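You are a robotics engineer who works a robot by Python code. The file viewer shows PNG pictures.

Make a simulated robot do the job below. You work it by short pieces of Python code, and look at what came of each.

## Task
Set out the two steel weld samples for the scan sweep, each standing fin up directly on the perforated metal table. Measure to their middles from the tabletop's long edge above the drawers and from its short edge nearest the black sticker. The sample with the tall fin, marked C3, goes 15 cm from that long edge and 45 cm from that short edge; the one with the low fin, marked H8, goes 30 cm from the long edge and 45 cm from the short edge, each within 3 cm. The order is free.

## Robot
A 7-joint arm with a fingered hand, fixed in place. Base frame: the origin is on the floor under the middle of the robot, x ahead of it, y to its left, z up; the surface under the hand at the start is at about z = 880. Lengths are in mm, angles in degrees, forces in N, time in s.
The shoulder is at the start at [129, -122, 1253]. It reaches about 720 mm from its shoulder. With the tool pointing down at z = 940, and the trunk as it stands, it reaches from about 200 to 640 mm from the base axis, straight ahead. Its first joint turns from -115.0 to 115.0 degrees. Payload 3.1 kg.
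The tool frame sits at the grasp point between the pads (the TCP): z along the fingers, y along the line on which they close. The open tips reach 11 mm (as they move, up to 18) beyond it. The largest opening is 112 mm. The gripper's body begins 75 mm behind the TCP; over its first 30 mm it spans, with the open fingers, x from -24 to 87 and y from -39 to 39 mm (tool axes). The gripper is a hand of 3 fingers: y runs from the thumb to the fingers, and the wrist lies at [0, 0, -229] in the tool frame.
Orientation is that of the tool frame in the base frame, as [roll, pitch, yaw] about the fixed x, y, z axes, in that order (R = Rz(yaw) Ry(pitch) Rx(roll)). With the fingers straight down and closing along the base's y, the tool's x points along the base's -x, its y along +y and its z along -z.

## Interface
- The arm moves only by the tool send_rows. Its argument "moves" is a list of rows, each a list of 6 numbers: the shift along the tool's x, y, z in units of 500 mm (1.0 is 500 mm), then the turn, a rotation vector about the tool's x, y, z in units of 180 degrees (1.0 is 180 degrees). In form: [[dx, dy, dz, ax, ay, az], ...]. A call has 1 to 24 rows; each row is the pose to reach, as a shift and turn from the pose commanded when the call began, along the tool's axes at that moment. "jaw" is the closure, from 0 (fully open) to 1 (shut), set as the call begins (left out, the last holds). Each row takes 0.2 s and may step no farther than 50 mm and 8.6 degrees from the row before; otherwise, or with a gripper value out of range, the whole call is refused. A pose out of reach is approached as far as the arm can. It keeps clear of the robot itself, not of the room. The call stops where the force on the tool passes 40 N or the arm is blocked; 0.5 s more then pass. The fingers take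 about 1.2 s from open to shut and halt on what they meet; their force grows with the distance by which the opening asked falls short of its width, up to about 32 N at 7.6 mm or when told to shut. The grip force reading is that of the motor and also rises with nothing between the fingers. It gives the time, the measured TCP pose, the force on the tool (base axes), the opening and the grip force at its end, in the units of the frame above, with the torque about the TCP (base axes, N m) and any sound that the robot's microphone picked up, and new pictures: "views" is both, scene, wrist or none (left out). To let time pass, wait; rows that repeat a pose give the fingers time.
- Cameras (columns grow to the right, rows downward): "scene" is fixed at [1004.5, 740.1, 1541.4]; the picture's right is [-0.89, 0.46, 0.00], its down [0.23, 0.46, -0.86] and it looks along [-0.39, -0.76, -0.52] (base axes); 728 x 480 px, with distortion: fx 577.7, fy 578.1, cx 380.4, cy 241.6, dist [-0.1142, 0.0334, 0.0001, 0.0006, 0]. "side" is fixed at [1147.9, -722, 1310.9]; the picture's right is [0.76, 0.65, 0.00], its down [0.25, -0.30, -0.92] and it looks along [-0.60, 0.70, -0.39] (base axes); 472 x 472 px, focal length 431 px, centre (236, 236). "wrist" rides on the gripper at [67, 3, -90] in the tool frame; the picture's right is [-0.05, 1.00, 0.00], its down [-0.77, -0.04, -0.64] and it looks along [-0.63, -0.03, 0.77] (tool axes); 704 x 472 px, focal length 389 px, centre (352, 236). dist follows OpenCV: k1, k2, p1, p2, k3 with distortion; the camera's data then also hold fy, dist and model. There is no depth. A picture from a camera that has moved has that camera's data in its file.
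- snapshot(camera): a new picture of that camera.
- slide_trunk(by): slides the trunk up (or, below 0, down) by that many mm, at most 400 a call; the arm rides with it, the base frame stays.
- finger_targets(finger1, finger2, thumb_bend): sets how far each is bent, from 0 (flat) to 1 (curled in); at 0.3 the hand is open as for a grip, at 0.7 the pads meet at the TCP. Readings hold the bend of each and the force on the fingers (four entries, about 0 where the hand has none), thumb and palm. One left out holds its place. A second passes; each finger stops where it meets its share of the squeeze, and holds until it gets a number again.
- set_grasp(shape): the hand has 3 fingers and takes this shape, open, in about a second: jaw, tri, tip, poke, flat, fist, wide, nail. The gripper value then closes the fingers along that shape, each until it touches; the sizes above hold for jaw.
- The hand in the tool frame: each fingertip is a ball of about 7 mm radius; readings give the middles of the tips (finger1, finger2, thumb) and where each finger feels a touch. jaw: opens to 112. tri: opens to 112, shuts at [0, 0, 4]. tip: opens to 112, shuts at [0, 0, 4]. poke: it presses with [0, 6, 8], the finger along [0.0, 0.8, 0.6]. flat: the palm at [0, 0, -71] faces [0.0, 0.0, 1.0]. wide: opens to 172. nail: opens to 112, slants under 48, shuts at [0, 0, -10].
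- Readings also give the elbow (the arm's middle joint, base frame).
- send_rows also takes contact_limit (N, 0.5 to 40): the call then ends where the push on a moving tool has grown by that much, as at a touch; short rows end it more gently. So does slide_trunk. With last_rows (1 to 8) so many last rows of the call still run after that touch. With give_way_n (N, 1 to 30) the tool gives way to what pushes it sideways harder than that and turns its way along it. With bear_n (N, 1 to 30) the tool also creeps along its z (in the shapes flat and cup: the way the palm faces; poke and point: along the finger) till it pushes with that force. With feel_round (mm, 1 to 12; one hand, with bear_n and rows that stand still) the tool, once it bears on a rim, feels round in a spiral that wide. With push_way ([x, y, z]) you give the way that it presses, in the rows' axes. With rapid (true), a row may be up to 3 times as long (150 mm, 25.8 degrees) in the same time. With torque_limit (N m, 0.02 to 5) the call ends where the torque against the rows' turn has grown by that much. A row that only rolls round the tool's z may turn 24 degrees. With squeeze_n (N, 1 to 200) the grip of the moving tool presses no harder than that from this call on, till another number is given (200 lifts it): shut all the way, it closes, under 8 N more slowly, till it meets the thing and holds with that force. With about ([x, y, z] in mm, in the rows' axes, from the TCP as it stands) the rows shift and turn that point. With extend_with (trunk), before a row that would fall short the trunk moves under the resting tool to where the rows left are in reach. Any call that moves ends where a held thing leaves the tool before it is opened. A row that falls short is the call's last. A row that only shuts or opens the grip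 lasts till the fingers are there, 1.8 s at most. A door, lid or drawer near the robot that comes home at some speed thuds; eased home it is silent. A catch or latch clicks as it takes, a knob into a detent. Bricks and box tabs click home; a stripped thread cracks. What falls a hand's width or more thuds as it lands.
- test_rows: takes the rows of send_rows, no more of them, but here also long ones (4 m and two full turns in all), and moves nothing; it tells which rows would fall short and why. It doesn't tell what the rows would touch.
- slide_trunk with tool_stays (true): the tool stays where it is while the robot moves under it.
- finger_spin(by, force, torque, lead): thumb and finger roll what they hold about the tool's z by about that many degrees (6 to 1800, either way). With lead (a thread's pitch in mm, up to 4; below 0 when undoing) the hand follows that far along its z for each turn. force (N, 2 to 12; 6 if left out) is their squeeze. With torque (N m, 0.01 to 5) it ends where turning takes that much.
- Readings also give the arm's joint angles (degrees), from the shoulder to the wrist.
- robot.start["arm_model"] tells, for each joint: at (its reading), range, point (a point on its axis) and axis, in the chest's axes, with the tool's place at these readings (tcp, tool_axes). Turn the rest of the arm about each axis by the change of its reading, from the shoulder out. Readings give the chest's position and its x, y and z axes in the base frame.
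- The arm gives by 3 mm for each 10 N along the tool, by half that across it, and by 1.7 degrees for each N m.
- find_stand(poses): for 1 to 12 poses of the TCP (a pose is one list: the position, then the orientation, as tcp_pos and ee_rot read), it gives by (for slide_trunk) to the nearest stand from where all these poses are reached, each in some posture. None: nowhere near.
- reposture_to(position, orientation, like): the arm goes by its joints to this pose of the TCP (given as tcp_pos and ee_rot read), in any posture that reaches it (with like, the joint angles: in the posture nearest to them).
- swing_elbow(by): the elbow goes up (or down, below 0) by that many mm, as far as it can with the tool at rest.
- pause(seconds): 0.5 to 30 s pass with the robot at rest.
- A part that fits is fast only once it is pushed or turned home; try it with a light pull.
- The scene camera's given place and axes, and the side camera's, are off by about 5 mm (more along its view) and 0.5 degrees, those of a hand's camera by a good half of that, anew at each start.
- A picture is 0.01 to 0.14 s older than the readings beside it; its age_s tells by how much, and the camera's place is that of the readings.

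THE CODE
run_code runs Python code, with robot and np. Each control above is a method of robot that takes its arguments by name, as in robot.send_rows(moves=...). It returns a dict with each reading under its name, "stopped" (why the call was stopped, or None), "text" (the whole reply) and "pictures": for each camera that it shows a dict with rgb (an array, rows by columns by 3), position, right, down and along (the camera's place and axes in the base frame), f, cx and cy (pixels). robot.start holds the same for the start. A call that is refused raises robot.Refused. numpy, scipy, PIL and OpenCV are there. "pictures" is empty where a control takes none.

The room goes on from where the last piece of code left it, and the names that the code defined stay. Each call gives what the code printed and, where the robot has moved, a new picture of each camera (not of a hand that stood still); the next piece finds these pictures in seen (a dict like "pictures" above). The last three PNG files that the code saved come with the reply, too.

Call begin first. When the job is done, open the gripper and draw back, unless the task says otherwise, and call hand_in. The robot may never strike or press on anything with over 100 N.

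Request:
begin()

```text
The code runs in /workdir/runs/start0.
t: 0.0
tcp_pos: [379.2, -335.9, 1218.8]
ee_rot: [-180.0, 0.1, 180.0]
force: [0.2, -0.3, -0.5]
wrist_torque: [0.04, -0.01, -0.06]
width: 111.9
grasp_force: 0.1
shape: jaw
bend: [0.3, 0.3, 0.3]
finger forces: [0.1, 0.0, 0.0, 0.1, 0.1, 0.1]
fingertips: [[9.8, 61.9, 5.0], [-9.7, 61.6, 4.7], [-0.3, -63.1, 3.8]]
joint angles: [60.5, -19.9, 17.2, 91.1, 0.0, 71.7, -130.5]
elbow: [207.0, -187.7, 1488.5]
trunk travel left (down, up): [-850.0, 140.0]
chest position: [0.9, -2.1, 1273.6]
chest axes: [[1.0, 0.0, -0.0007], [0.0, 1.0, 0.0009], [0.0007, -0.0009, 1.0]]
at 0 s; pictures: scene, wrist, side
```

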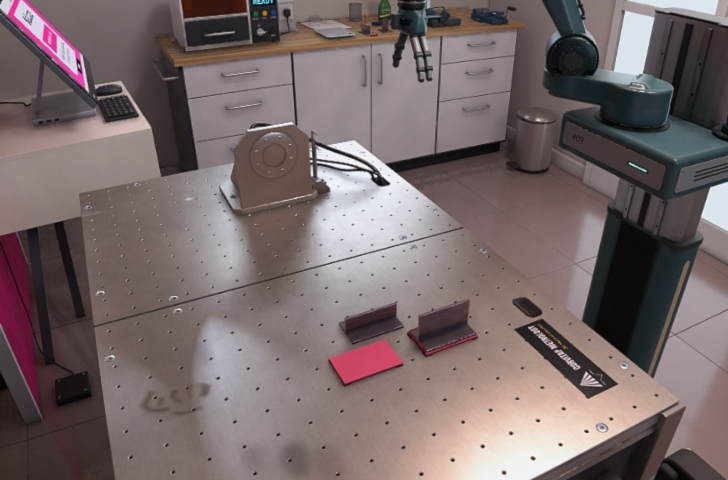

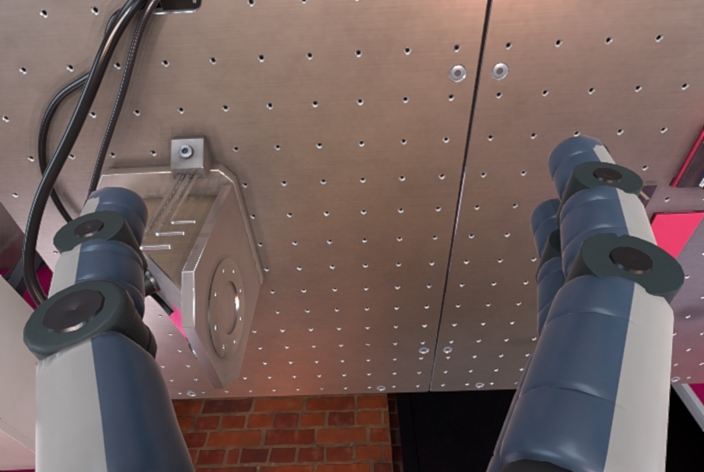

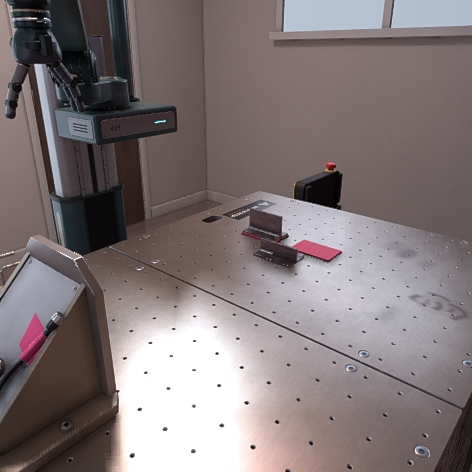

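```python
import numpy as np, cv2
from PIL import Image
s=robot.start
print(s.keys())
for k,v in s['pictures'].items():
    print(k,{a:(b if a!='rgb' else b.shape) for a,b in v.items()})
print(s['arm_model'])
def save(img,name,box=None,sc=2):
    im=Image.fromarray(np.asarray(img).astype(np.uint8))
    if box: im=im.crop(box)
    im=im.resize((int(im.width*sc),int(im.height*sc)),Image.LANCZOS); im.save(name)
save(s['pictures']['scene']['rgb'],'a.png',None,2)
save(s['pictures']['scene']['rgb'],'b.png',(300,270,520,400),6)
save(s['pictures']['side']['rgb'],'c.png',(190,170,370,290),7)
```

```text
dict_keys(['stopped', 'text', 't', 'tcp_pos', 'ee_rot', 'force', 'wrist_torque', 'width', 'grasp_force', 'shape', 'bend', 'finger forces', 'fingertips', 'joint angles', 'elbow', 'trunk travel left (down, up)', 'chest position', 'chest axes', 'pictures', 'arm_model'])
scene {'position': array([1004.5,  740.1, 1541.4]), 'right': array([-0.89 ,  0.456,  0.   ]), 'down': array([ 0.2349,  0.4585, -0.8571]), 'along': array([-0.3908, -0.7628, -0.5152]), 'f': 577.7, 'cx': 380.4, 'cy': 241.6, 'fy': 578.1, 'dist': array([-1.142e-01,  3.340e-02,  1.000e-04,  6.000e-04,  0.000e+00]), 'model': 'radial', 'age_s': 0.062, 'rgb': (480, 728, 3)}
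wrist {'position': array([ 312.3, -333.1, 1309.1]), 'right': array([4.580e-02, 9.989e-01, 9.000e-04]), 'down': array([ 0.7721, -0.0359,  0.6345]), 'along': array([ 0.6338, -0.0283, -0.773 ]), 'f': 388.9, 'cx': 352.0, 'cy': 236.0, 'age_s': 0.05, 'rgb': (472, 704, 3)}
side {'position': array([1147.9, -722. , 1310.9]), 'right': array([0.7613, 0.6484, 0.    ]), 'down': array([ 0.2519, -0.2958, -0.9214]), 'along': array([-0.5975,  0.7015, -0.3885]), 'f': 431.3, 'cx': 236.0, 'cy': 236.0, 'age_s': 0.083, 'rgb': (472, 472, 3)}
{'at': [60.47, -19.94, 17.22, 91.07, 0.0, 71.71, -130.52], 'range': [[-112.0, 112.0], [-135.0, 135.0], [-18.0, 155.0], [2.0, 147.0], [-164.0, 164.0], [-115.0, 115.0], [-172.0, 172.0]], 'point': [[59.2, 1.1, -99.9], [128.1, -120.7, -19.7], [128.1, -120.7, 0.3], [205.2, -186.5, 215.5], [265.6, -238.2, 224.5], [377.1, -333.5, 176.2], [377.2, -333.6, 106.2]], 'axis': [[0.0007, -0.0009, -1.0], [0.0007, -0.0009, -1.0], [0.6498, 0.7601, -0.0002], [0.6498, 0.7601, -0.0002], [0.7219, -0.6173, -0.3127], [0.6498, 0.7601, -0.0003], [0.0007, -0.001, -1.0]], 'slides': [False, False, False, False, False, False, False], 'tcp': [377.3, -333.8, -52.5], 'tool_axes': [[-1.0, 0.0, -0.0007], [0.0, 1.0, -0.001], [0.0007, -0.001, -1.0]]}
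at 0 s; pictures: a.png, b.png, c.png
```

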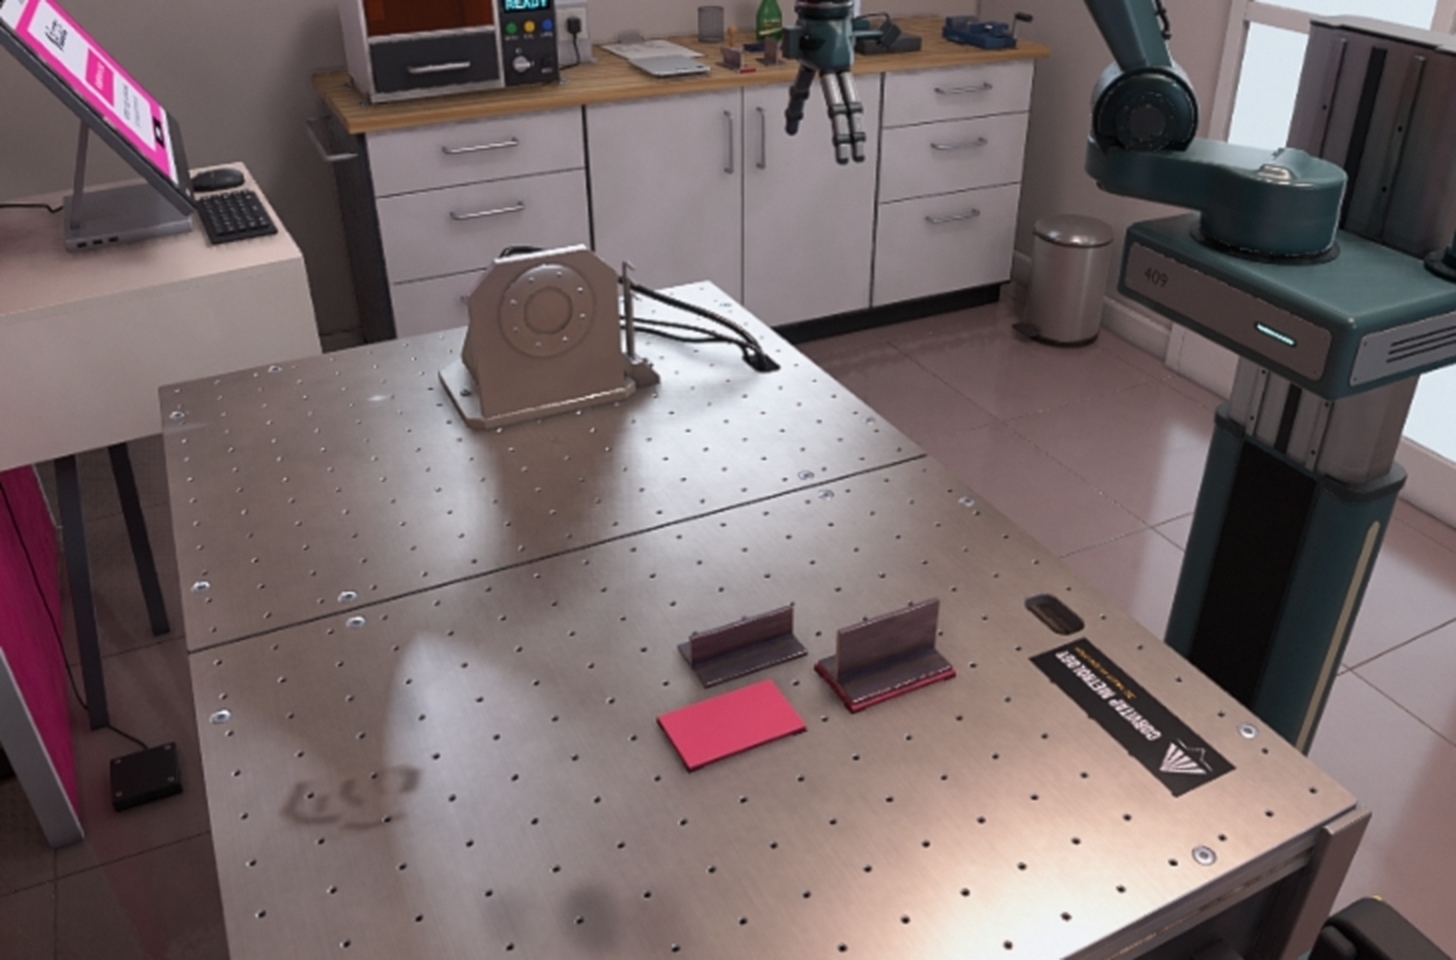

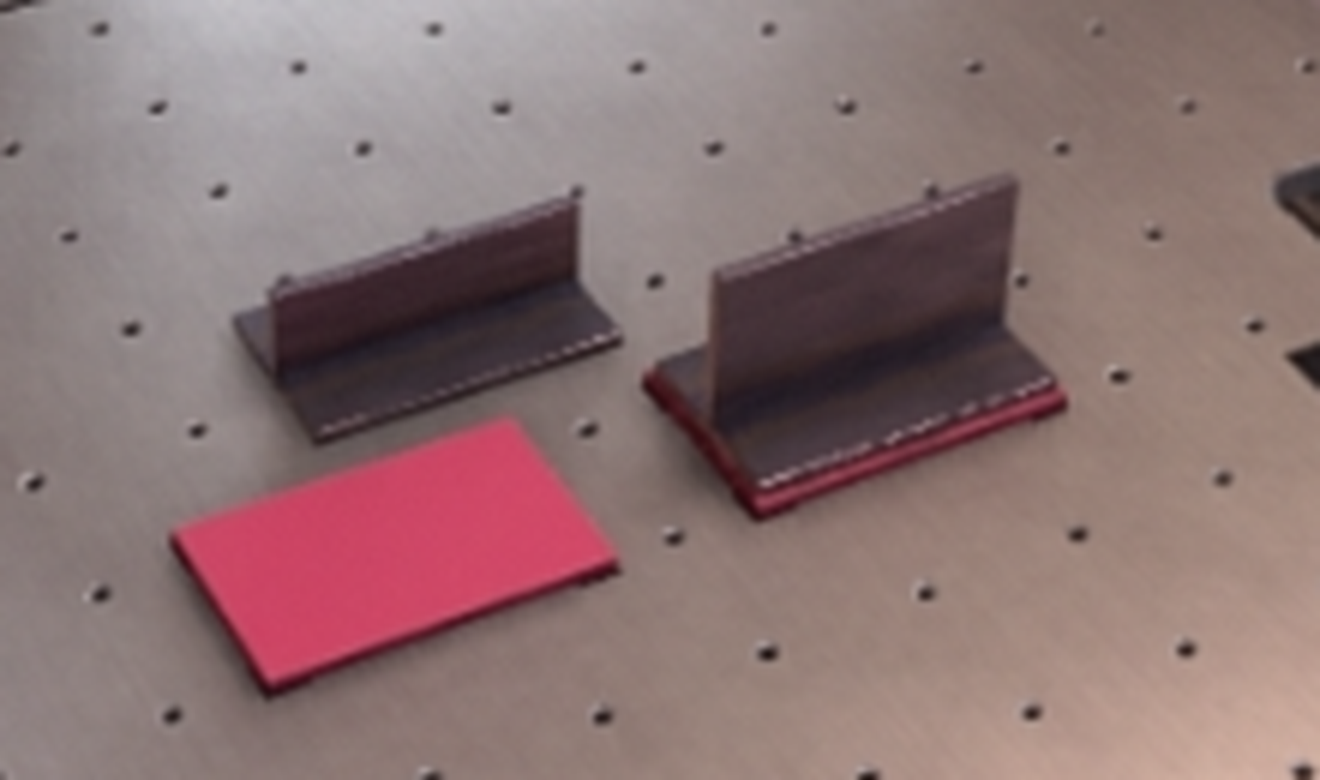

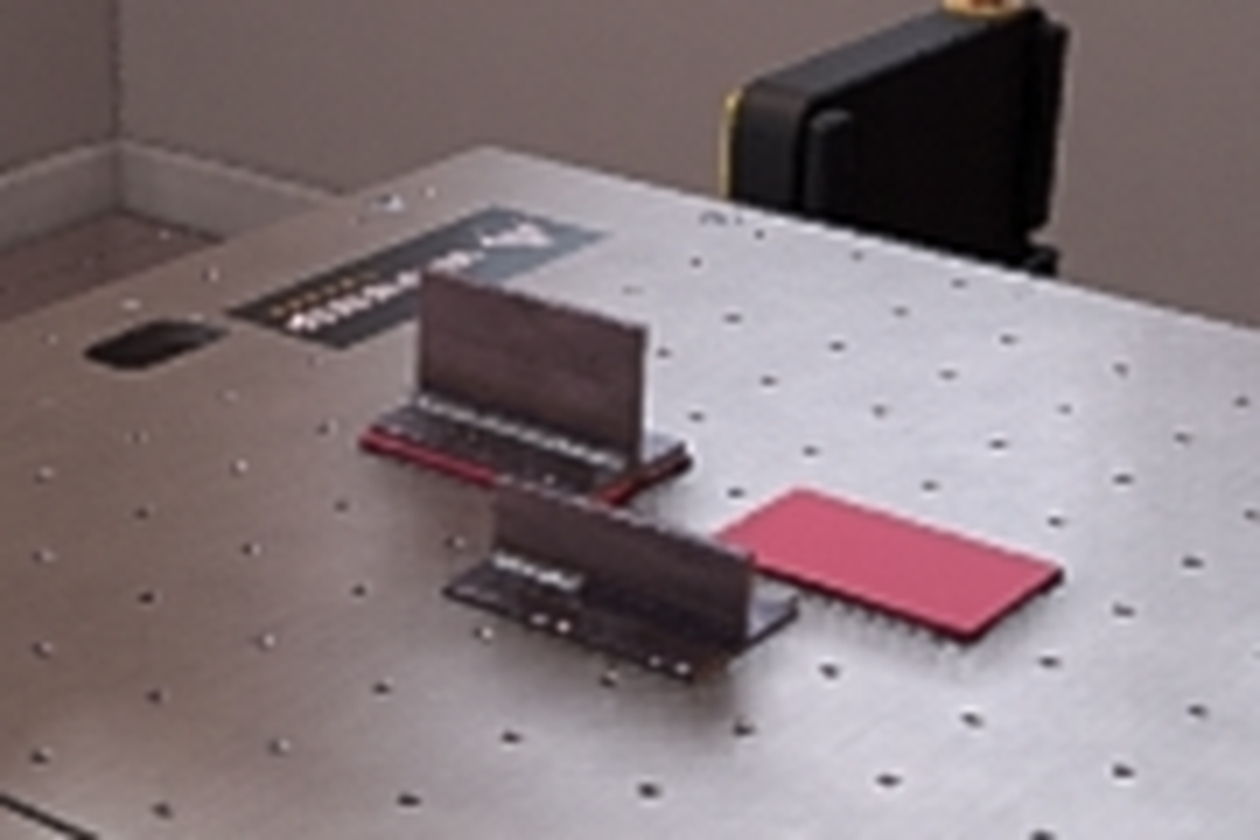

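```python
def ray(cam,u,v):
    fx=cam['f']; fy=cam.get('fy',fx)
    if 'dist' in cam:
        K=np.array([[fx,0,cam['cx']],[0,fy,cam['cy']],[0,0,1]])
        x,y=cv2.undistortPointsIter(np.array([[[u,v]]],float),K,np.array(cam['dist']),None,None,(3,100,1e-9))[0,0]
    else: x,y=(u-cam['cx'])/fx,(v-cam['cy'])/fy
    d=np.array(cam['along'])+x*np.array(cam['right'])+y*np.array(cam['down'])
    return np.array(cam['position'],float),d/np.linalg.norm(d)
def onz(cam,u,v,z=880):
    o,d=ray(cam,u,v); return o+d*(z-o[2])/d[2]
def proj(cam,P):
    p=np.array(P,float)-cam['position']; x=p@cam['right']/(p@cam['along']); y=p@cam['down']/(p@cam['along'])
    if 'dist' in cam:
        k1,k2,p1,p2,k3=cam['dist']; r2=x*x+y*y; k=1+k1*r2+k2*r2**2+k3*r2**3
        x,y=x*k+2*p1*x*y+p2*(r2+2*x*x), y*k+p1*(r2+2*y*y)+2*p2*x*y
    return np.array([cam['cx']+cam['f']*x,cam['cy']+cam.get('fy',cam['f'])*y])
def tri(obs):
    A=np.zeros((3,3));b=np.zeros(3);R=[]
    for c,u,v in obs:
        o,d=ray(c,u,v);M=np.eye(3)-np.outer(d,d);A+=M;b+=M@o;R.append((o,M))
    P=np.linalg.solve(A,b);return P.round(1),[round(np.linalg.norm(M@(P-o)),1) for o,M in R]
np.set_printoptions(suppress=True,precision=1)
S0=s['pictures']['scene'];D0=s['pictures']['side'];W0=s['pictures']['wrist']
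for n,(u,v) in dict(cornerNearL=(1357,803),seamNear=(926,455),cornerNearR=(708,281),cornerFarR=(160,387),seamFar=(189,652),far=(229,958),short=(1075,958),stick1=(1030,659),stick2=(1235,769)).items():
    print(n,onz(S0,u/2,v/2))
b=lambda u,v:(300+u/6,270+v/6)
c=lambda u,v:(190+u/7,170+v/7)
print('corner',tri([(S0,1357/2,803/2),(D0,*c(487,147))]))
print('tall top',tri([(S0,*b(1015,177)),(D0,*c(425,272))]),tri([(S0,*b(717,272)),(D0,*c(645,326))]))
print('low top',tri([(S0,*b(578,198)),(D0,*c(497,482))]),tri([(S0,*b(275,292)),(D0,*c(752,549))]))
print('pad',tri([(S0,*b(172,538)),(D0,*c(972,635))]),tri([(S0,*b(270,685)),(D0,*c(1062,570))]),tri([(S0,*b(618,560)),(D0,*c(797,488))]))
for p in [(235,322),(317,440),(622,340),(645,378),(760,518),(1066,403)]: print(p,onz(S0,*b(*p)))
```

```text
cornerNearL [309.5 404.  880. ]
seamNear [ 303.2 -208.2  880. ]
cornerNearR [ 295.1 -827.1  880. ]
cornerFarR [1104.9 -828.4  880. ]
seamFar [1106.  -211.2  880. ]
far [1107.8  151.5  880. ]
short [597.  406.6 880. ]
stick1 [427.7 141.4 880. ]
stick2 [367.2 329.6 880. ]
corner (array([301.1, 400.5, 879.6]), [np.float64(5.6), np.float64(5.6)])
tall top (array([501.5,  96.9, 944.9]), [np.float64(2.1), np.float64(2.1)]) (array([600. ,  96.5, 946.8]), [np.float64(3.1), np.float64(3.1)])
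low top (array([599. ,  14. , 915.6]), [np.float64(2.3), np.float64(2.3)]) (array([698.1,  16.4, 918.8]), [np.float64(3.6), np.float64(3.6)])
pad (array([751.6,  65.6, 887.4]), [np.float64(4.5), np.float64(4.5)]) (array([750.1, 128.7, 887.1]), [np.float64(4.8), np.float64(4.8)]) (array([646.7, 128.9, 887.6]), [np.float64(4.4), np.float64(4.4)])
(235, 322) [699.7 -17.8 880. ]
(317, 440) [700.2  41.9 880. ]
(622, 340) [600.4  42.5 880. ]
(645, 378) [602.8  60.9 880. ]
(760, 518) [603.9 128.4 880. ]
(1066, 403) [499.2 127.4 880. ]
at 0 s; pictures: none, as the robot has not moved
```

```python
from scipy.spatial.transform import Rotation as Ro
last=s
def RR(e): return Ro.from_euler('xyz',e,degrees=True)
DOWN=[180,0,180]
def rows_to(pos,rot=None,step=35,astep=6,cur=None):
    cur=cur or last
    p0=np.array(cur['tcp_pos'],float);R0=RR(cur['ee_rot'])
    R1=R0 if rot is None else (rot if isinstance(rot,Ro) else RR(rot))
    d=R0.inv().apply(np.array(pos,float)-p0); rv=(R0.inv()*R1).as_rotvec(degrees=True)
    n=max(1,int(np.ceil(max(np.linalg.norm(d)/step,np.linalg.norm(rv)/astep))))
    return [list(map(float,list(d*i/n/500)+list(rv*i/n/180))) for i in range(1,n+1)]
def rep(r):
    print({k:r.get(k) for k in ['stopped','t','tcp_pos','ee_rot','force','width','grasp_force','joint angles','elbow']})
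def go(pos,rot=None,step=35,astep=6,hold=1,**kw):
    global last
    rows=rows_to(pos,rot,step,astep)
    assert len(rows)<=24,len(rows)
    rows=rows+[rows[-1]]*min(hold,24-len(rows))
    last=robot.send_rows(moves=rows,**kw); rep(last); return last
print(robot.test_rows(moves=rows_to([230,-380,1150],DOWN))['text'])
for p in [[453,-47,935],[603,-47,903],[650,12,903],[551,95,930],[650,12,1000],[551,95,1050]]:
    print(p,robot.test_rows(moves=rows_to(p,DOWN,step=50))['text'])
```

```text
every row is in reach
fingertips at the last pose, as now bent (base frame): [[219.0, -317.0, 1146.0], [239.0, -317.0, 1146.0], [229.0, -442.0, 1147.0]]
[453, -47, 935] every row is in reach
fingertips at the last pose, as now bent (base frame): [[441.0, 16.0, 931.0], [461.0, 16.0, 931.0], [451.0, -109.0, 932.0]]
[603, -47, 903] every row is in reach
fingertips at the last pose, as now bent (base frame): [[591.0, 16.0, 899.0], [611.0, 16.0, 899.0], [601.0, -109.0, 900.0]]
[650, 12, 903] every row is in reach
fingertips at the last pose, as now bent (base frame): [[638.0, 75.0, 898.0], [658.0, 75.0, 898.0], [648.0, -50.0, 899.0]]
[551, 95, 930] every row is in reach
fingertips at the last pose, as now bent (base frame): [[539.0, 158.0, 926.0], [559.0, 158.0, 926.0], [549.0, 33.0, 927.0]]
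[650, 12, 1000] every row is in reach
fingertips at the last pose, as now bent (base frame): [[639.0, 75.0, 995.0], [659.0, 75.0, 995.0], [649.0, -50.0, 996.0]]
[551, 95, 1050] every row is in reach
fingertips at the last pose, as now bent (base frame): [[540.0, 158.0, 1046.0], [560.0, 158.0, 1046.0], [550.0, 33.0, 1047.0]]
at 0 s; pictures: scene, wrist, side
```

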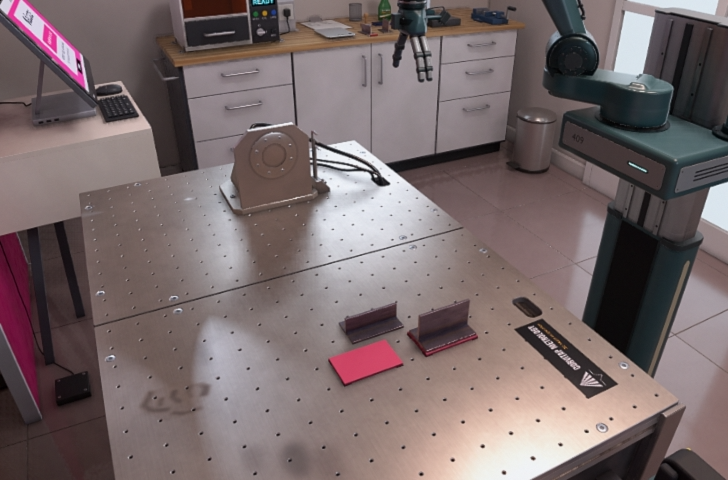

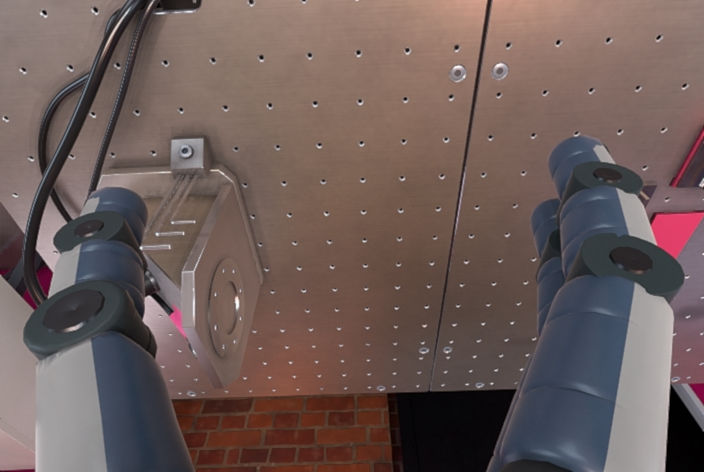

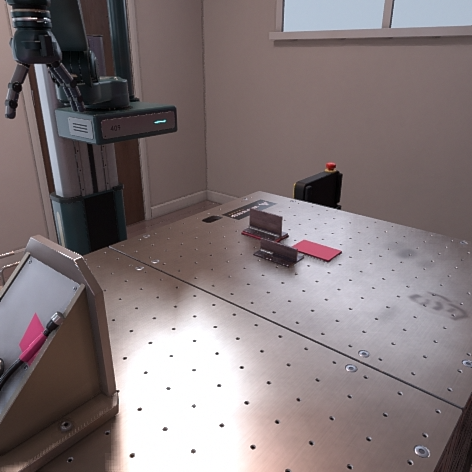

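```python
print(robot.test_rows(moves=rows_to([170,-430,1100],DOWN))['text'])
r=go([170,-430,1100],DOWN)
```

```text
every row is in reach
fingertips at the last pose, as now bent (base frame): [[159.0, -367.0, 1096.0], [179.0, -367.0, 1096.0], [169.0, -492.0, 1097.0]]
{'stopped': None, 't': 2.9, 'tcp_pos': [168.3, -428.5, 1101.6], 'ee_rot': [179.9, 0.1, 180.0], 'force': [0.0, 0.2, -0.8], 'width': 111.9, 'grasp_force': 0.0, 'joint angles': [86.1, -15.2, 24.0, 113.2, -0.1, 42.8, -160.9], 'elbow': [110.2, -256.9, 1476.1]}
at 3 s; pictures: scene, wrist, side
```

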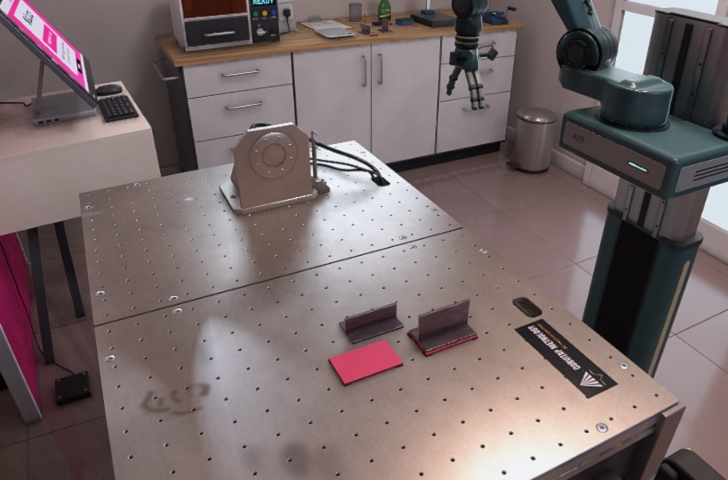

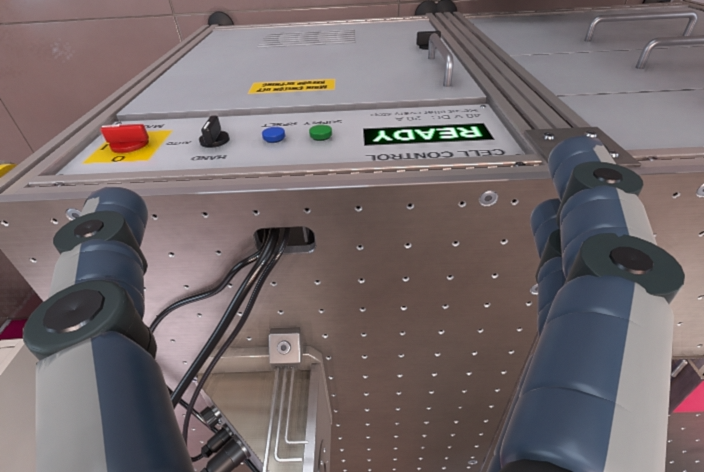

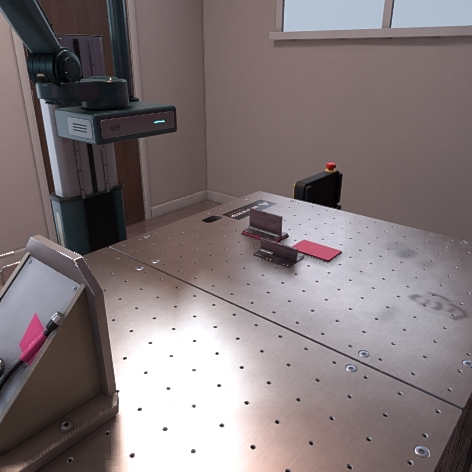

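```python
W1=seen['wrist']
for uv in [(100,201),(300,190),(500,180),(690,170)]: print(onz(W1,*uv))
r=go([390,-320,1170],DOWN)
r=go([480,20,1080],DOWN)
```

```text
[ 301.5 -678.3  880. ]
[ 298.2 -484.4  880. ]
[ 296.2 -297.7  880. ]
[ 293.8 -126.6  880. ]
{'stopped': None, 't': 5.7, 'tcp_pos': [391.7, -319.3, 1167.9], 'ee_rot': [179.9, 0.0, 180.0], 'force': [-0.5, 0.2, -0.1], 'width': 111.9, 'grasp_force': 0.1, 'joint angles': [58.1, -20.2, 20.0, 100.1, 0.0, 60.0, -127.9], 'elbow': [222.2, -188.0, 1481.5]}
{'stopped': None, 't': 9.2, 'tcp_pos': [479.7, 18.9, 1079.1], 'ee_rot': [-180.0, -0.3, -180.0], 'force': [-0.6, 0.0, 0.4], 'width': 111.9, 'grasp_force': 0.0, 'joint angles': [20.6, -33.9, 25.8, 117.5, -0.1, 36.9, -76.5], 'elbow': [320.0, -15.9, 1471.9]}
at 9 s; pictures: scene, wrist, side
```

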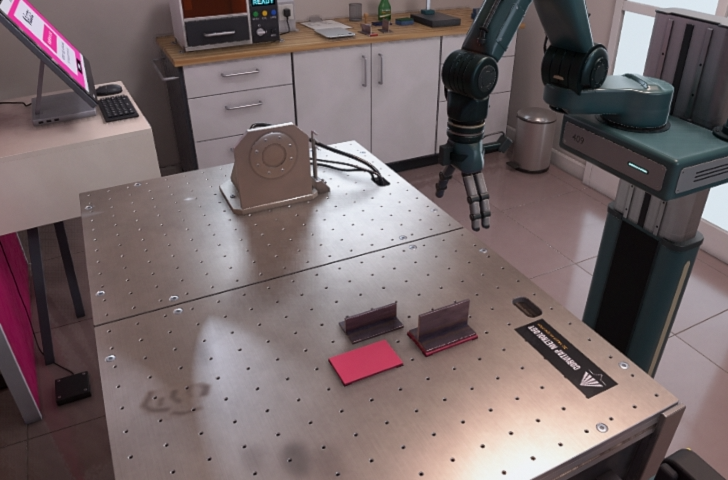

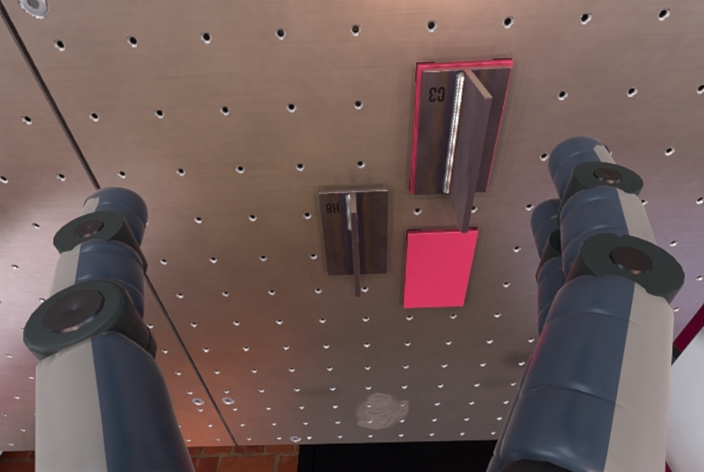

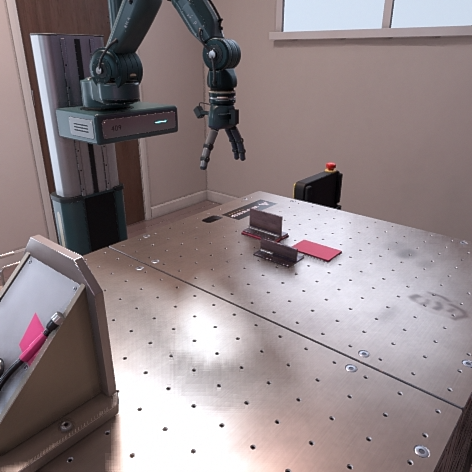

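```python
W2=seen['wrist'];print({a:b for a,b in W2.items() if a!='rgb'})
save(W2['rgb'],'a.png',(300,40,540,320),4)
r=go([540,95,1020],DOWN,views='wrist')
W3=r['pictures']['wrist'];print({a:b for a,b in W3.items() if a!='rgb'})
save(W3['rgb'],'b.png',None,2)
```

```text
{'position': array([ 410.7,   22. , 1168.3]), 'right': array([ 0.,  1., -0.]), 'down': array([ 0.8, -0. ,  0.6]), 'along': array([ 0.6, -0. , -0.8]), 'f': 388.9, 'cx': 352.0, 'cy': 236.0, 'age_s': 0.03}
{'stopped': None, 't': 10.6, 'tcp_pos': [539.9, 94.3, 1019.7], 'ee_rot': [-179.9, -0.3, -180.0], 'force': [0.0, -0.1, -1.1], 'width': 111.9, 'grasp_force': 0.0, 'joint angles': [9.9, -29.0, 47.0, 95.4, -0.1, 37.7, -70.8], 'elbow': [379.9, 41.9, 1411.3]}
{'position': array([ 472.5,   97. , 1109.8]), 'right': array([ 0.,  1., -0.]), 'down': array([ 0.8, -0. ,  0.6]), 'along': array([ 0.6, -0. , -0.8]), 'f': 388.9, 'cx': 352.0, 'cy': 236.0, 'age_s': 0.036}
at 11 s; pictures: scene, wrist, side, a.png, b.png
```

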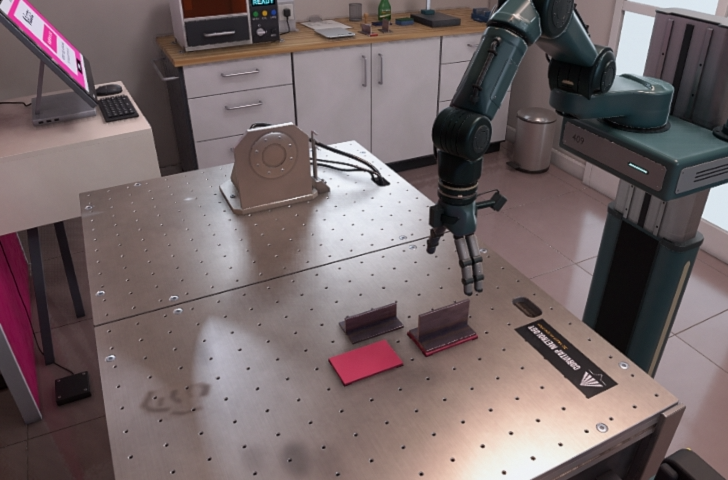

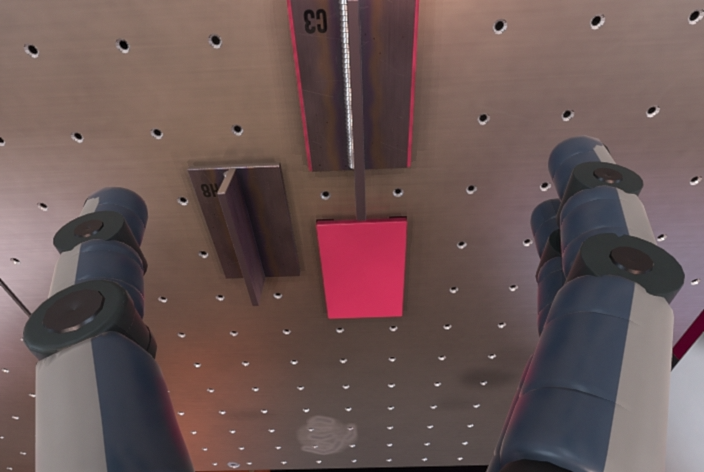

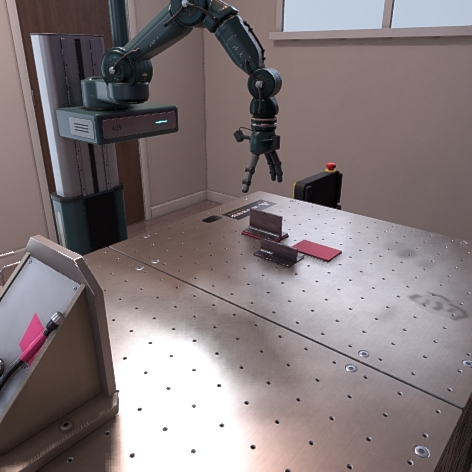

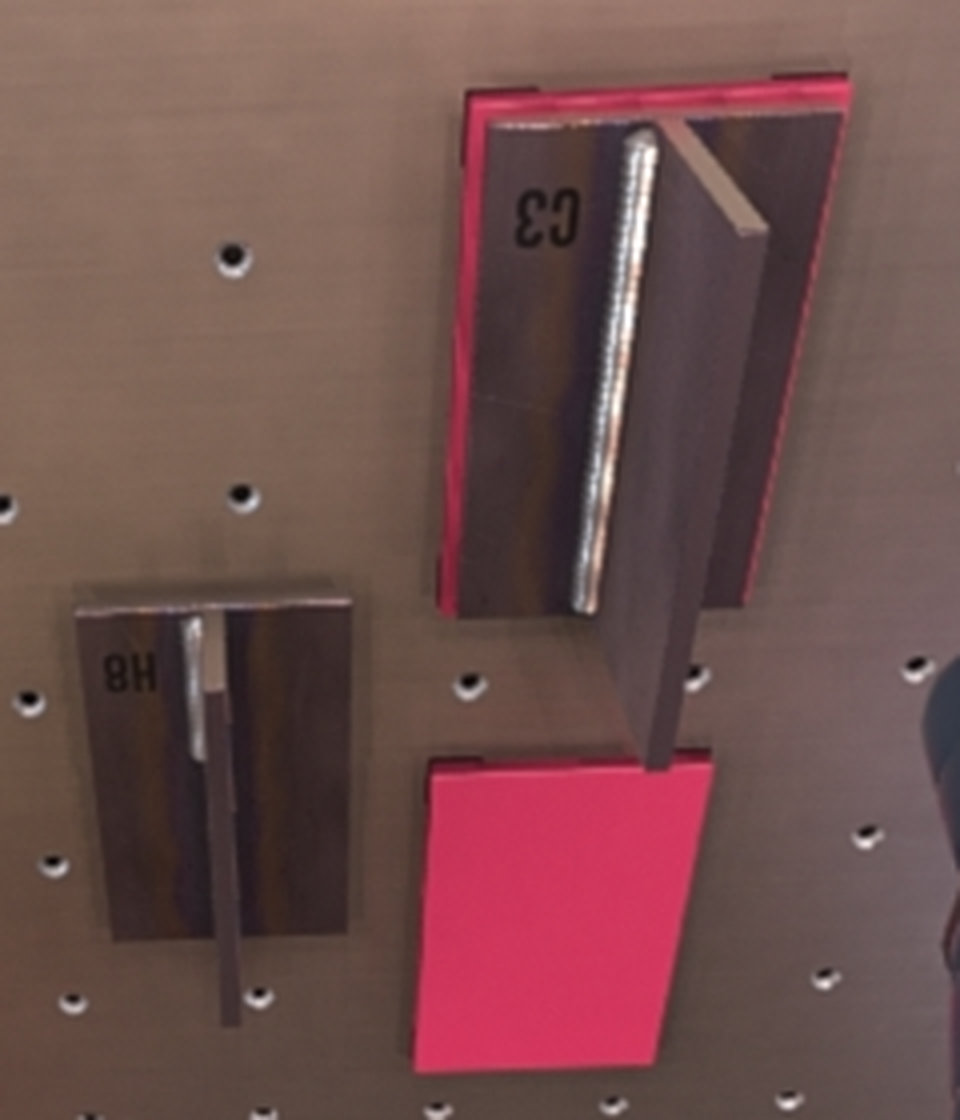

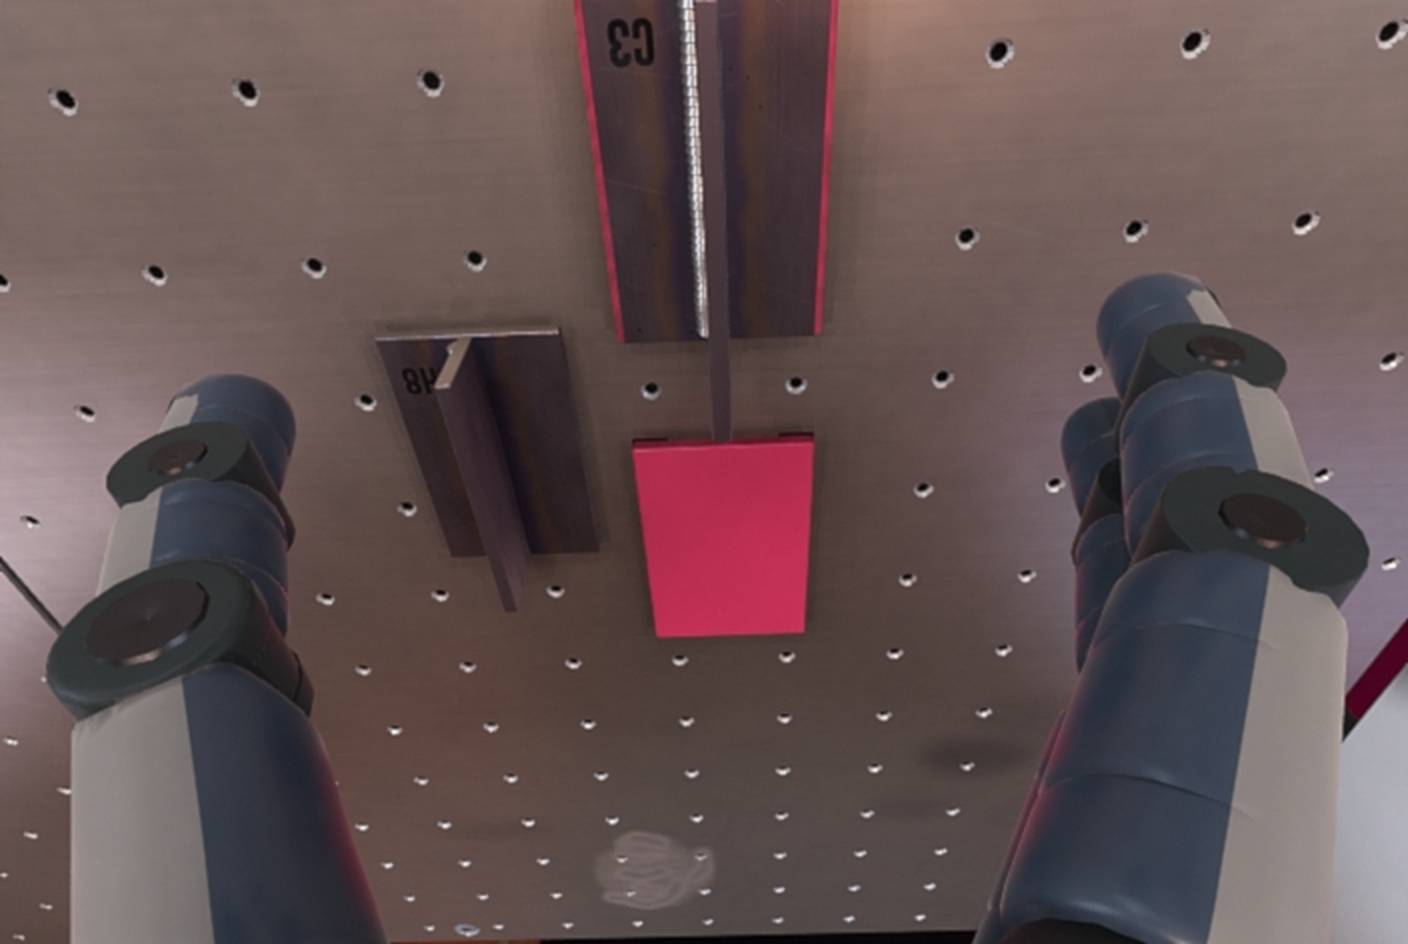

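```python
a=lambda u,v:(300+u/4-.5,40+v/4-.5)
h=lambda u,v:(u/2-.5,v/2-.5)
print('tall near',tri([(W2,*a(752,233)),(W3,*h(707,2))]))
print('tall far',tri([(W2,*a(657,771)),(W3,*h(722,443))]))
print('low near',tri([(W2,*a(215,690)),(W3,*h(443,388))]))
print('low far',tri([(W2,*a(231,1025)),(W3,*h(510,611))]))
print('low base',tri([(W2,*a(76,612)),(W3,*h(376,340))]),tri([(W2,*a(353,604)),(W3,*h(560,333))]),tri([(W2,*a(113,940)),(W3,*h(451,556))]),tri([(W2,*a(347,932)),(W3,*h(599,550))]))
print('holes',tri([(W2,*a(233,258)),(W3,*h(431,81))]),tri([(W2,*a(242,497)),(W3,*h(476,260))]),tri([(W2,*a(470,686)),(W3,*h(651,390))]),tri([(W2,*a(917,669)),(W3,*h(942,378))]),tri([(W2,*a(825,978)),(W3,*h(907,579))]))
```

```text
tall near (array([495.9,  96. , 942.2]), [np.float64(0.7), np.float64(0.7)])
tall far (array([595.8,  95.3, 944.5]), [np.float64(1.6), np.float64(1.6)])
low near (array([593.7,  13.5, 916.3]), [np.float64(1.4), np.float64(1.4)])
low far (array([691.5,  13.2, 917.5]), [np.float64(1.5), np.float64(1.5)])
low base (array([593.3, -16.5, 886.2]), [np.float64(1.5), np.float64(1.5)]) (array([595. ,  43.2, 884. ]), [np.float64(1.1), np.float64(1.1)]) (array([691.4, -16.7, 887.7]), [np.float64(1.6), np.float64(1.6)]) (array([693.1,  42.9, 885.5]), [np.float64(1.3), np.float64(1.3)])
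holes (array([519.6,  20.1, 880.1]), [np.float64(1.0), np.float64(1.0)]) (array([570.9,  20.1, 879.1]), [np.float64(1.3), np.float64(1.3)]) (array([621. ,  70.4, 879.9]), [np.float64(1.2), np.float64(1.2)]) (array([623.7, 173. , 875.5]), [np.float64(0.8), np.float64(0.8)]) (array([721.7, 171. , 879.8]), [np.float64(1.3), np.float64(1.3)])
at 11 s; pictures: none, as the robot has not moved
```

```python
r=go([548,96,975],DOWN,step=20,jaw=0.5,hold=3)
r=go([548,96,922],DOWN,step=10,contact_limit=6)
print(r['fingertips'])
```

```text
{'stopped': None, 't': 12.3, 'tcp_pos': [548.0, 95.4, 974.9], 'ee_rot': [-180.0, 0.2, 180.0], 'force': [1.5, -0.5, 0.1], 'width': 51.1, 'grasp_force': 0.1, 'joint angles': [9.0, -27.7, 55.9, 91.0, -0.2, 32.8, -71.1], 'elbow': [399.0, 49.6, 1376.1]}
{'stopped': None, 't': 15.0, 'tcp_pos': [546.8, 96.5, 923.8], 'ee_rot': [-180.0, 0.2, 180.0], 'force': [0.3, 0.7, 0.2], 'width': 55.1, 'grasp_force': 0.1, 'joint angles': [8.0, -26.3, 66.1, 86.2, -0.2, 27.5, -71.4], 'elbow': [416.9, 51.5, 1338.7]}
[[10.7, 35.4, 4.4], [-10.3, 35.8, 3.9], [0.2, -34.7, 3.7]]
at 15 s; pictures: scene, wrist, side
```

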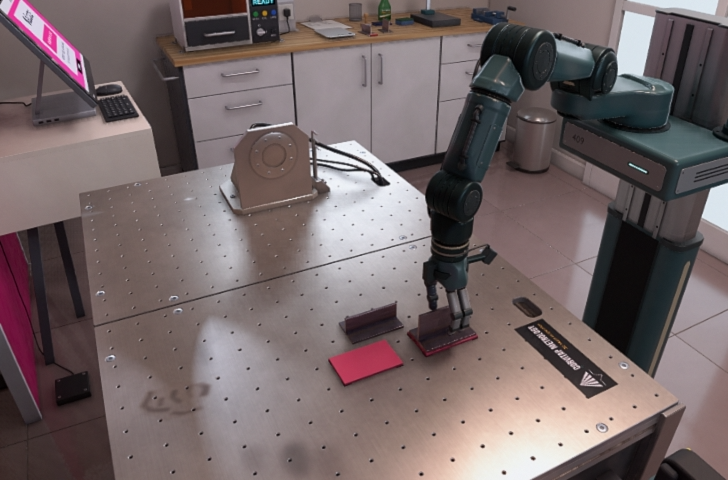

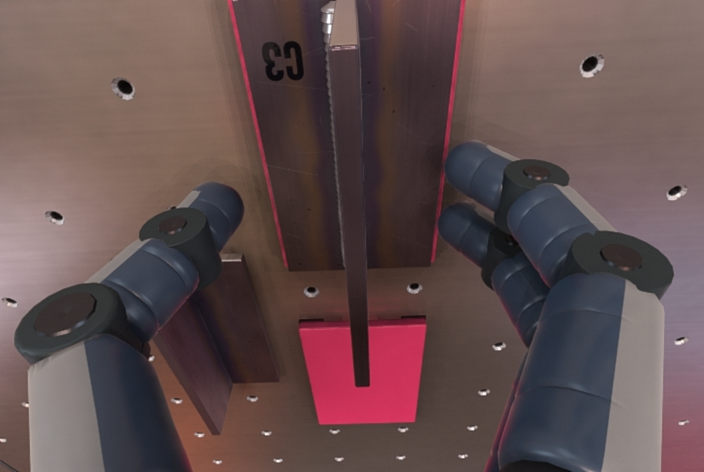

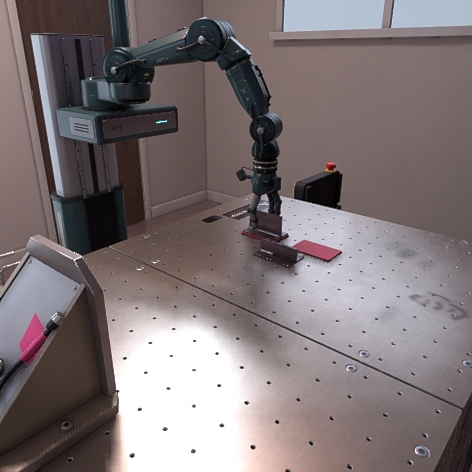

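```python
W4=seen['wrist']
print(tri([(W2,*a(752,233)),(W4,343,47)]),tri([(W2,*a(657,771)),(W4,362,386)]))
print(onz(W4,343,47,944),onz(W4,362,386,944))
```

```text
(array([496.9,  97. , 939.6]), [np.float64(0.6), np.float64(0.6)]) (array([592.9,  95.8, 946.8]), [np.float64(1.4), np.float64(1.4)])
[496.4  97.  944. ] [599.6  96.9 944. ]
at 15 s; pictures: none, as the robot has not moved
```

```python
r=go([547.5,96.8,922],DOWN,hold=1)
last=r=robot.send_rows(moves=[[0]*6]*8,jaw=1.0);rep(r);print(r['text'])
gC=np.array(r['tcp_pos'])
r=go(gC+[0,0,20],DOWN,step=5,hold=3);print(r['text'])
```

```text
{'stopped': None, 't': 15.4, 'tcp_pos': [548.1, 97.2, 920.1], 'ee_rot': [-180.0, 0.2, 180.0], 'force': [-1.0, -0.3, 0.0], 'width': 55.1, 'grasp_force': 0.1, 'joint angles': [7.8, -26.1, 66.7, 85.4, -0.2, 27.7, -71.4], 'elbow': [416.4, 55.0, 1335.8]}
{'stopped': None, 't': 20.0, 'tcp_pos': [548.1, 94.3, 920.5], 'ee_rot': [-180.0, 0.2, 180.0], 'force': [0.0, 0.5, -0.3], 'width': 2.2, 'grasp_force': 31.9, 'joint angles': [7.9, -26.2, 66.5, 85.7, -0.2, 27.6, -71.5], 'elbow': [416.5, 52.6, 1334.4]}
t: 20.0
tcp_pos: [548.1, 94.3, 920.5]
ee_rot: [-180.0, 0.2, 180.0]
force: [0.0, 0.5, -0.3]
mean force: [-0.1, 0.29, 0.04]
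wrist_torque: [0.03, -0.02, -0.02]
width: 2.2
grasp_force: 31.9
shape: jaw
bend: [0.69, 0.69, 0.72]
finger forces: [14.5, 14.7, 0.1, 0.0, 29.3, 0.0]
fingertips: [[9.8, 8.0, 3.7], [-10.1, 8.6, 4.4], [0.3, -4.9, 1.4]]
touch: [[10.1, 5.3, 3.8], [-10.5, 5.3, 3.3], [-1.0, -0.5, 2.1]]
joint angles: [7.9, -26.2, 66.5, 85.7, -0.2, 27.6, -71.5]
elbow: [416.5, 52.6, 1334.4]
joints allow a turn about the tool's z of: [260.0, -100.0]
trunk travel left (down, up): [-850.0, 140.0]
chest position: [2.9, 1.8, 1273.3]
chest axes: [[1.0, 0.0, -0.0026], [0.0, 1.0, -0.0014], [0.0026, 0.0014, 1.0]]
{'stopped': None, 't': 22.2, 'tcp_pos': [548.5, 97.2, 939.9], 'ee_rot': [-179.8, -0.3, -180.0], 'force': [0.6, 1.0, -4.6], 'width': 2.2, 'grasp_force': 31.9, 'joint angles': [8.1, -26.5, 62.8, 87.4, 0.1, 30.0, -71.6], 'elbow': [414.3, 50.4, 1351.5]}
t: 22.2
tcp_pos: [548.5, 97.2, 939.9]
ee_rot: [-179.8, -0.3, -180.0]
force: [0.6, 1.0, -4.6]
mean force: [-0.04, -0.09, -4.24]
wrist_torque: [0.0, 0.01, 0.01]
width: 2.2
grasp_force: 31.9
shape: jaw
bend: [0.69, 0.69, 0.72]
finger forces: [14.4, 14.5, 0.0, 0.0, 28.6, 0.0]
fingertips: [[9.8, 8.0, 3.7], [-10.1, 8.6, 4.4], [0.3, -4.9, 1.4]]
touch: [[9.9, 5.3, 3.5], [-10.5, 5.2, 4.3], [0.1, 0.0, 3.3]]
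joint angles: [8.1, -26.5, 62.8, 87.4, 0.1, 30.0, -71.6]
elbow: [414.3, 50.4, 1351.5]
joints allow a turn about the tool's z of: [260.0, -100.0]
trunk travel left (down, up): [-850.0, 140.0]
chest position: [2.9, 1.9, 1273.4]
chest axes: [[1.0, 0.0, -0.0026], [0.0, 1.0, -0.0015], [0.0026, 0.0015, 1.0]]
at 22 s; pictures: scene, wrist, side
```

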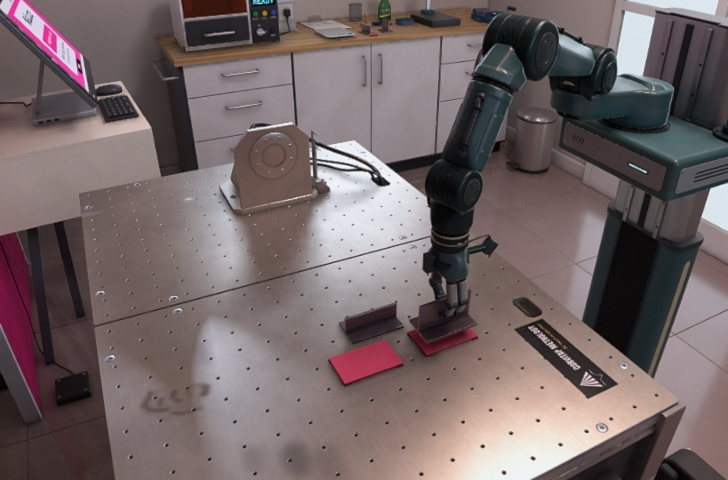

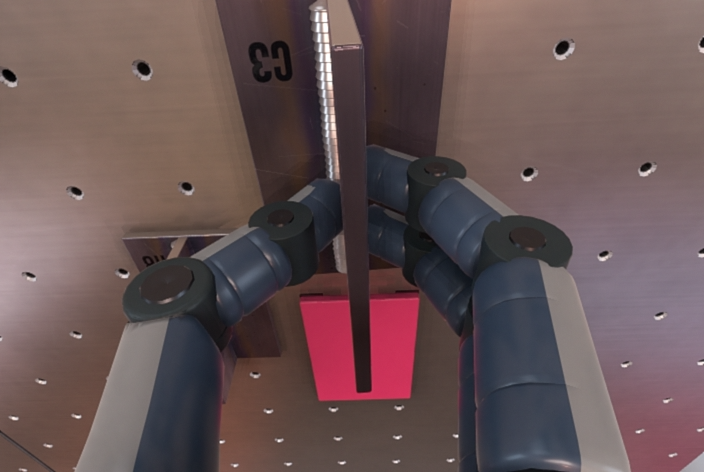

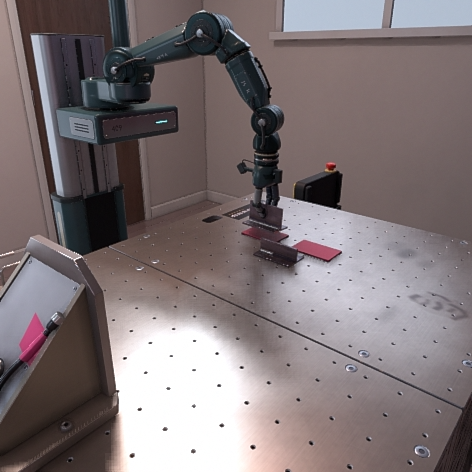

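```python
r=go([548,97,975],DOWN,step=12)
r=go([451,-49,975],DOWN,step=15)
r=go([451,-49,928],DOWN,step=10,hold=3,contact_limit=5)
```

```text
{'stopped': None, 't': 23.2, 'tcp_pos': [546.2, 96.2, 976.1], 'ee_rot': [-179.8, -0.3, -180.0], 'force': [-0.4, 0.4, -3.3], 'width': 2.2, 'grasp_force': 32.2, 'joint angles': [8.8, -27.3, 55.7, 91.1, 0.1, 33.4, -71.5], 'elbow': [401.9, 47.9, 1379.7]}
{'stopped': None, 't': 26.2, 'tcp_pos': [452.9, -49.5, 974.2], 'ee_rot': [179.9, 0.2, 180.0], 'force': [0.5, 0.0, -4.6], 'width': 1.9, 'grasp_force': 31.9, 'joint angles': [28.6, -32.3, 44.2, 124.2, 0.4, 11.1, -86.8], 'elbow': [370.7, -54.0, 1418.9]}
{'stopped': None, 't': 28.8, 'tcp_pos': [451.1, -48.2, 926.5], 'ee_rot': [179.9, 0.2, 180.0], 'force': [0.8, 0.1, -5.0], 'width': 2.1, 'grasp_force': 31.5, 'joint angles': [28.4, -32.0, 55.1, 120.1, 0.9, 4.4, -87.2], 'elbow': [394.8, -54.8, 1380.1]}
at 29 s; pictures: scene, wrist, side
```

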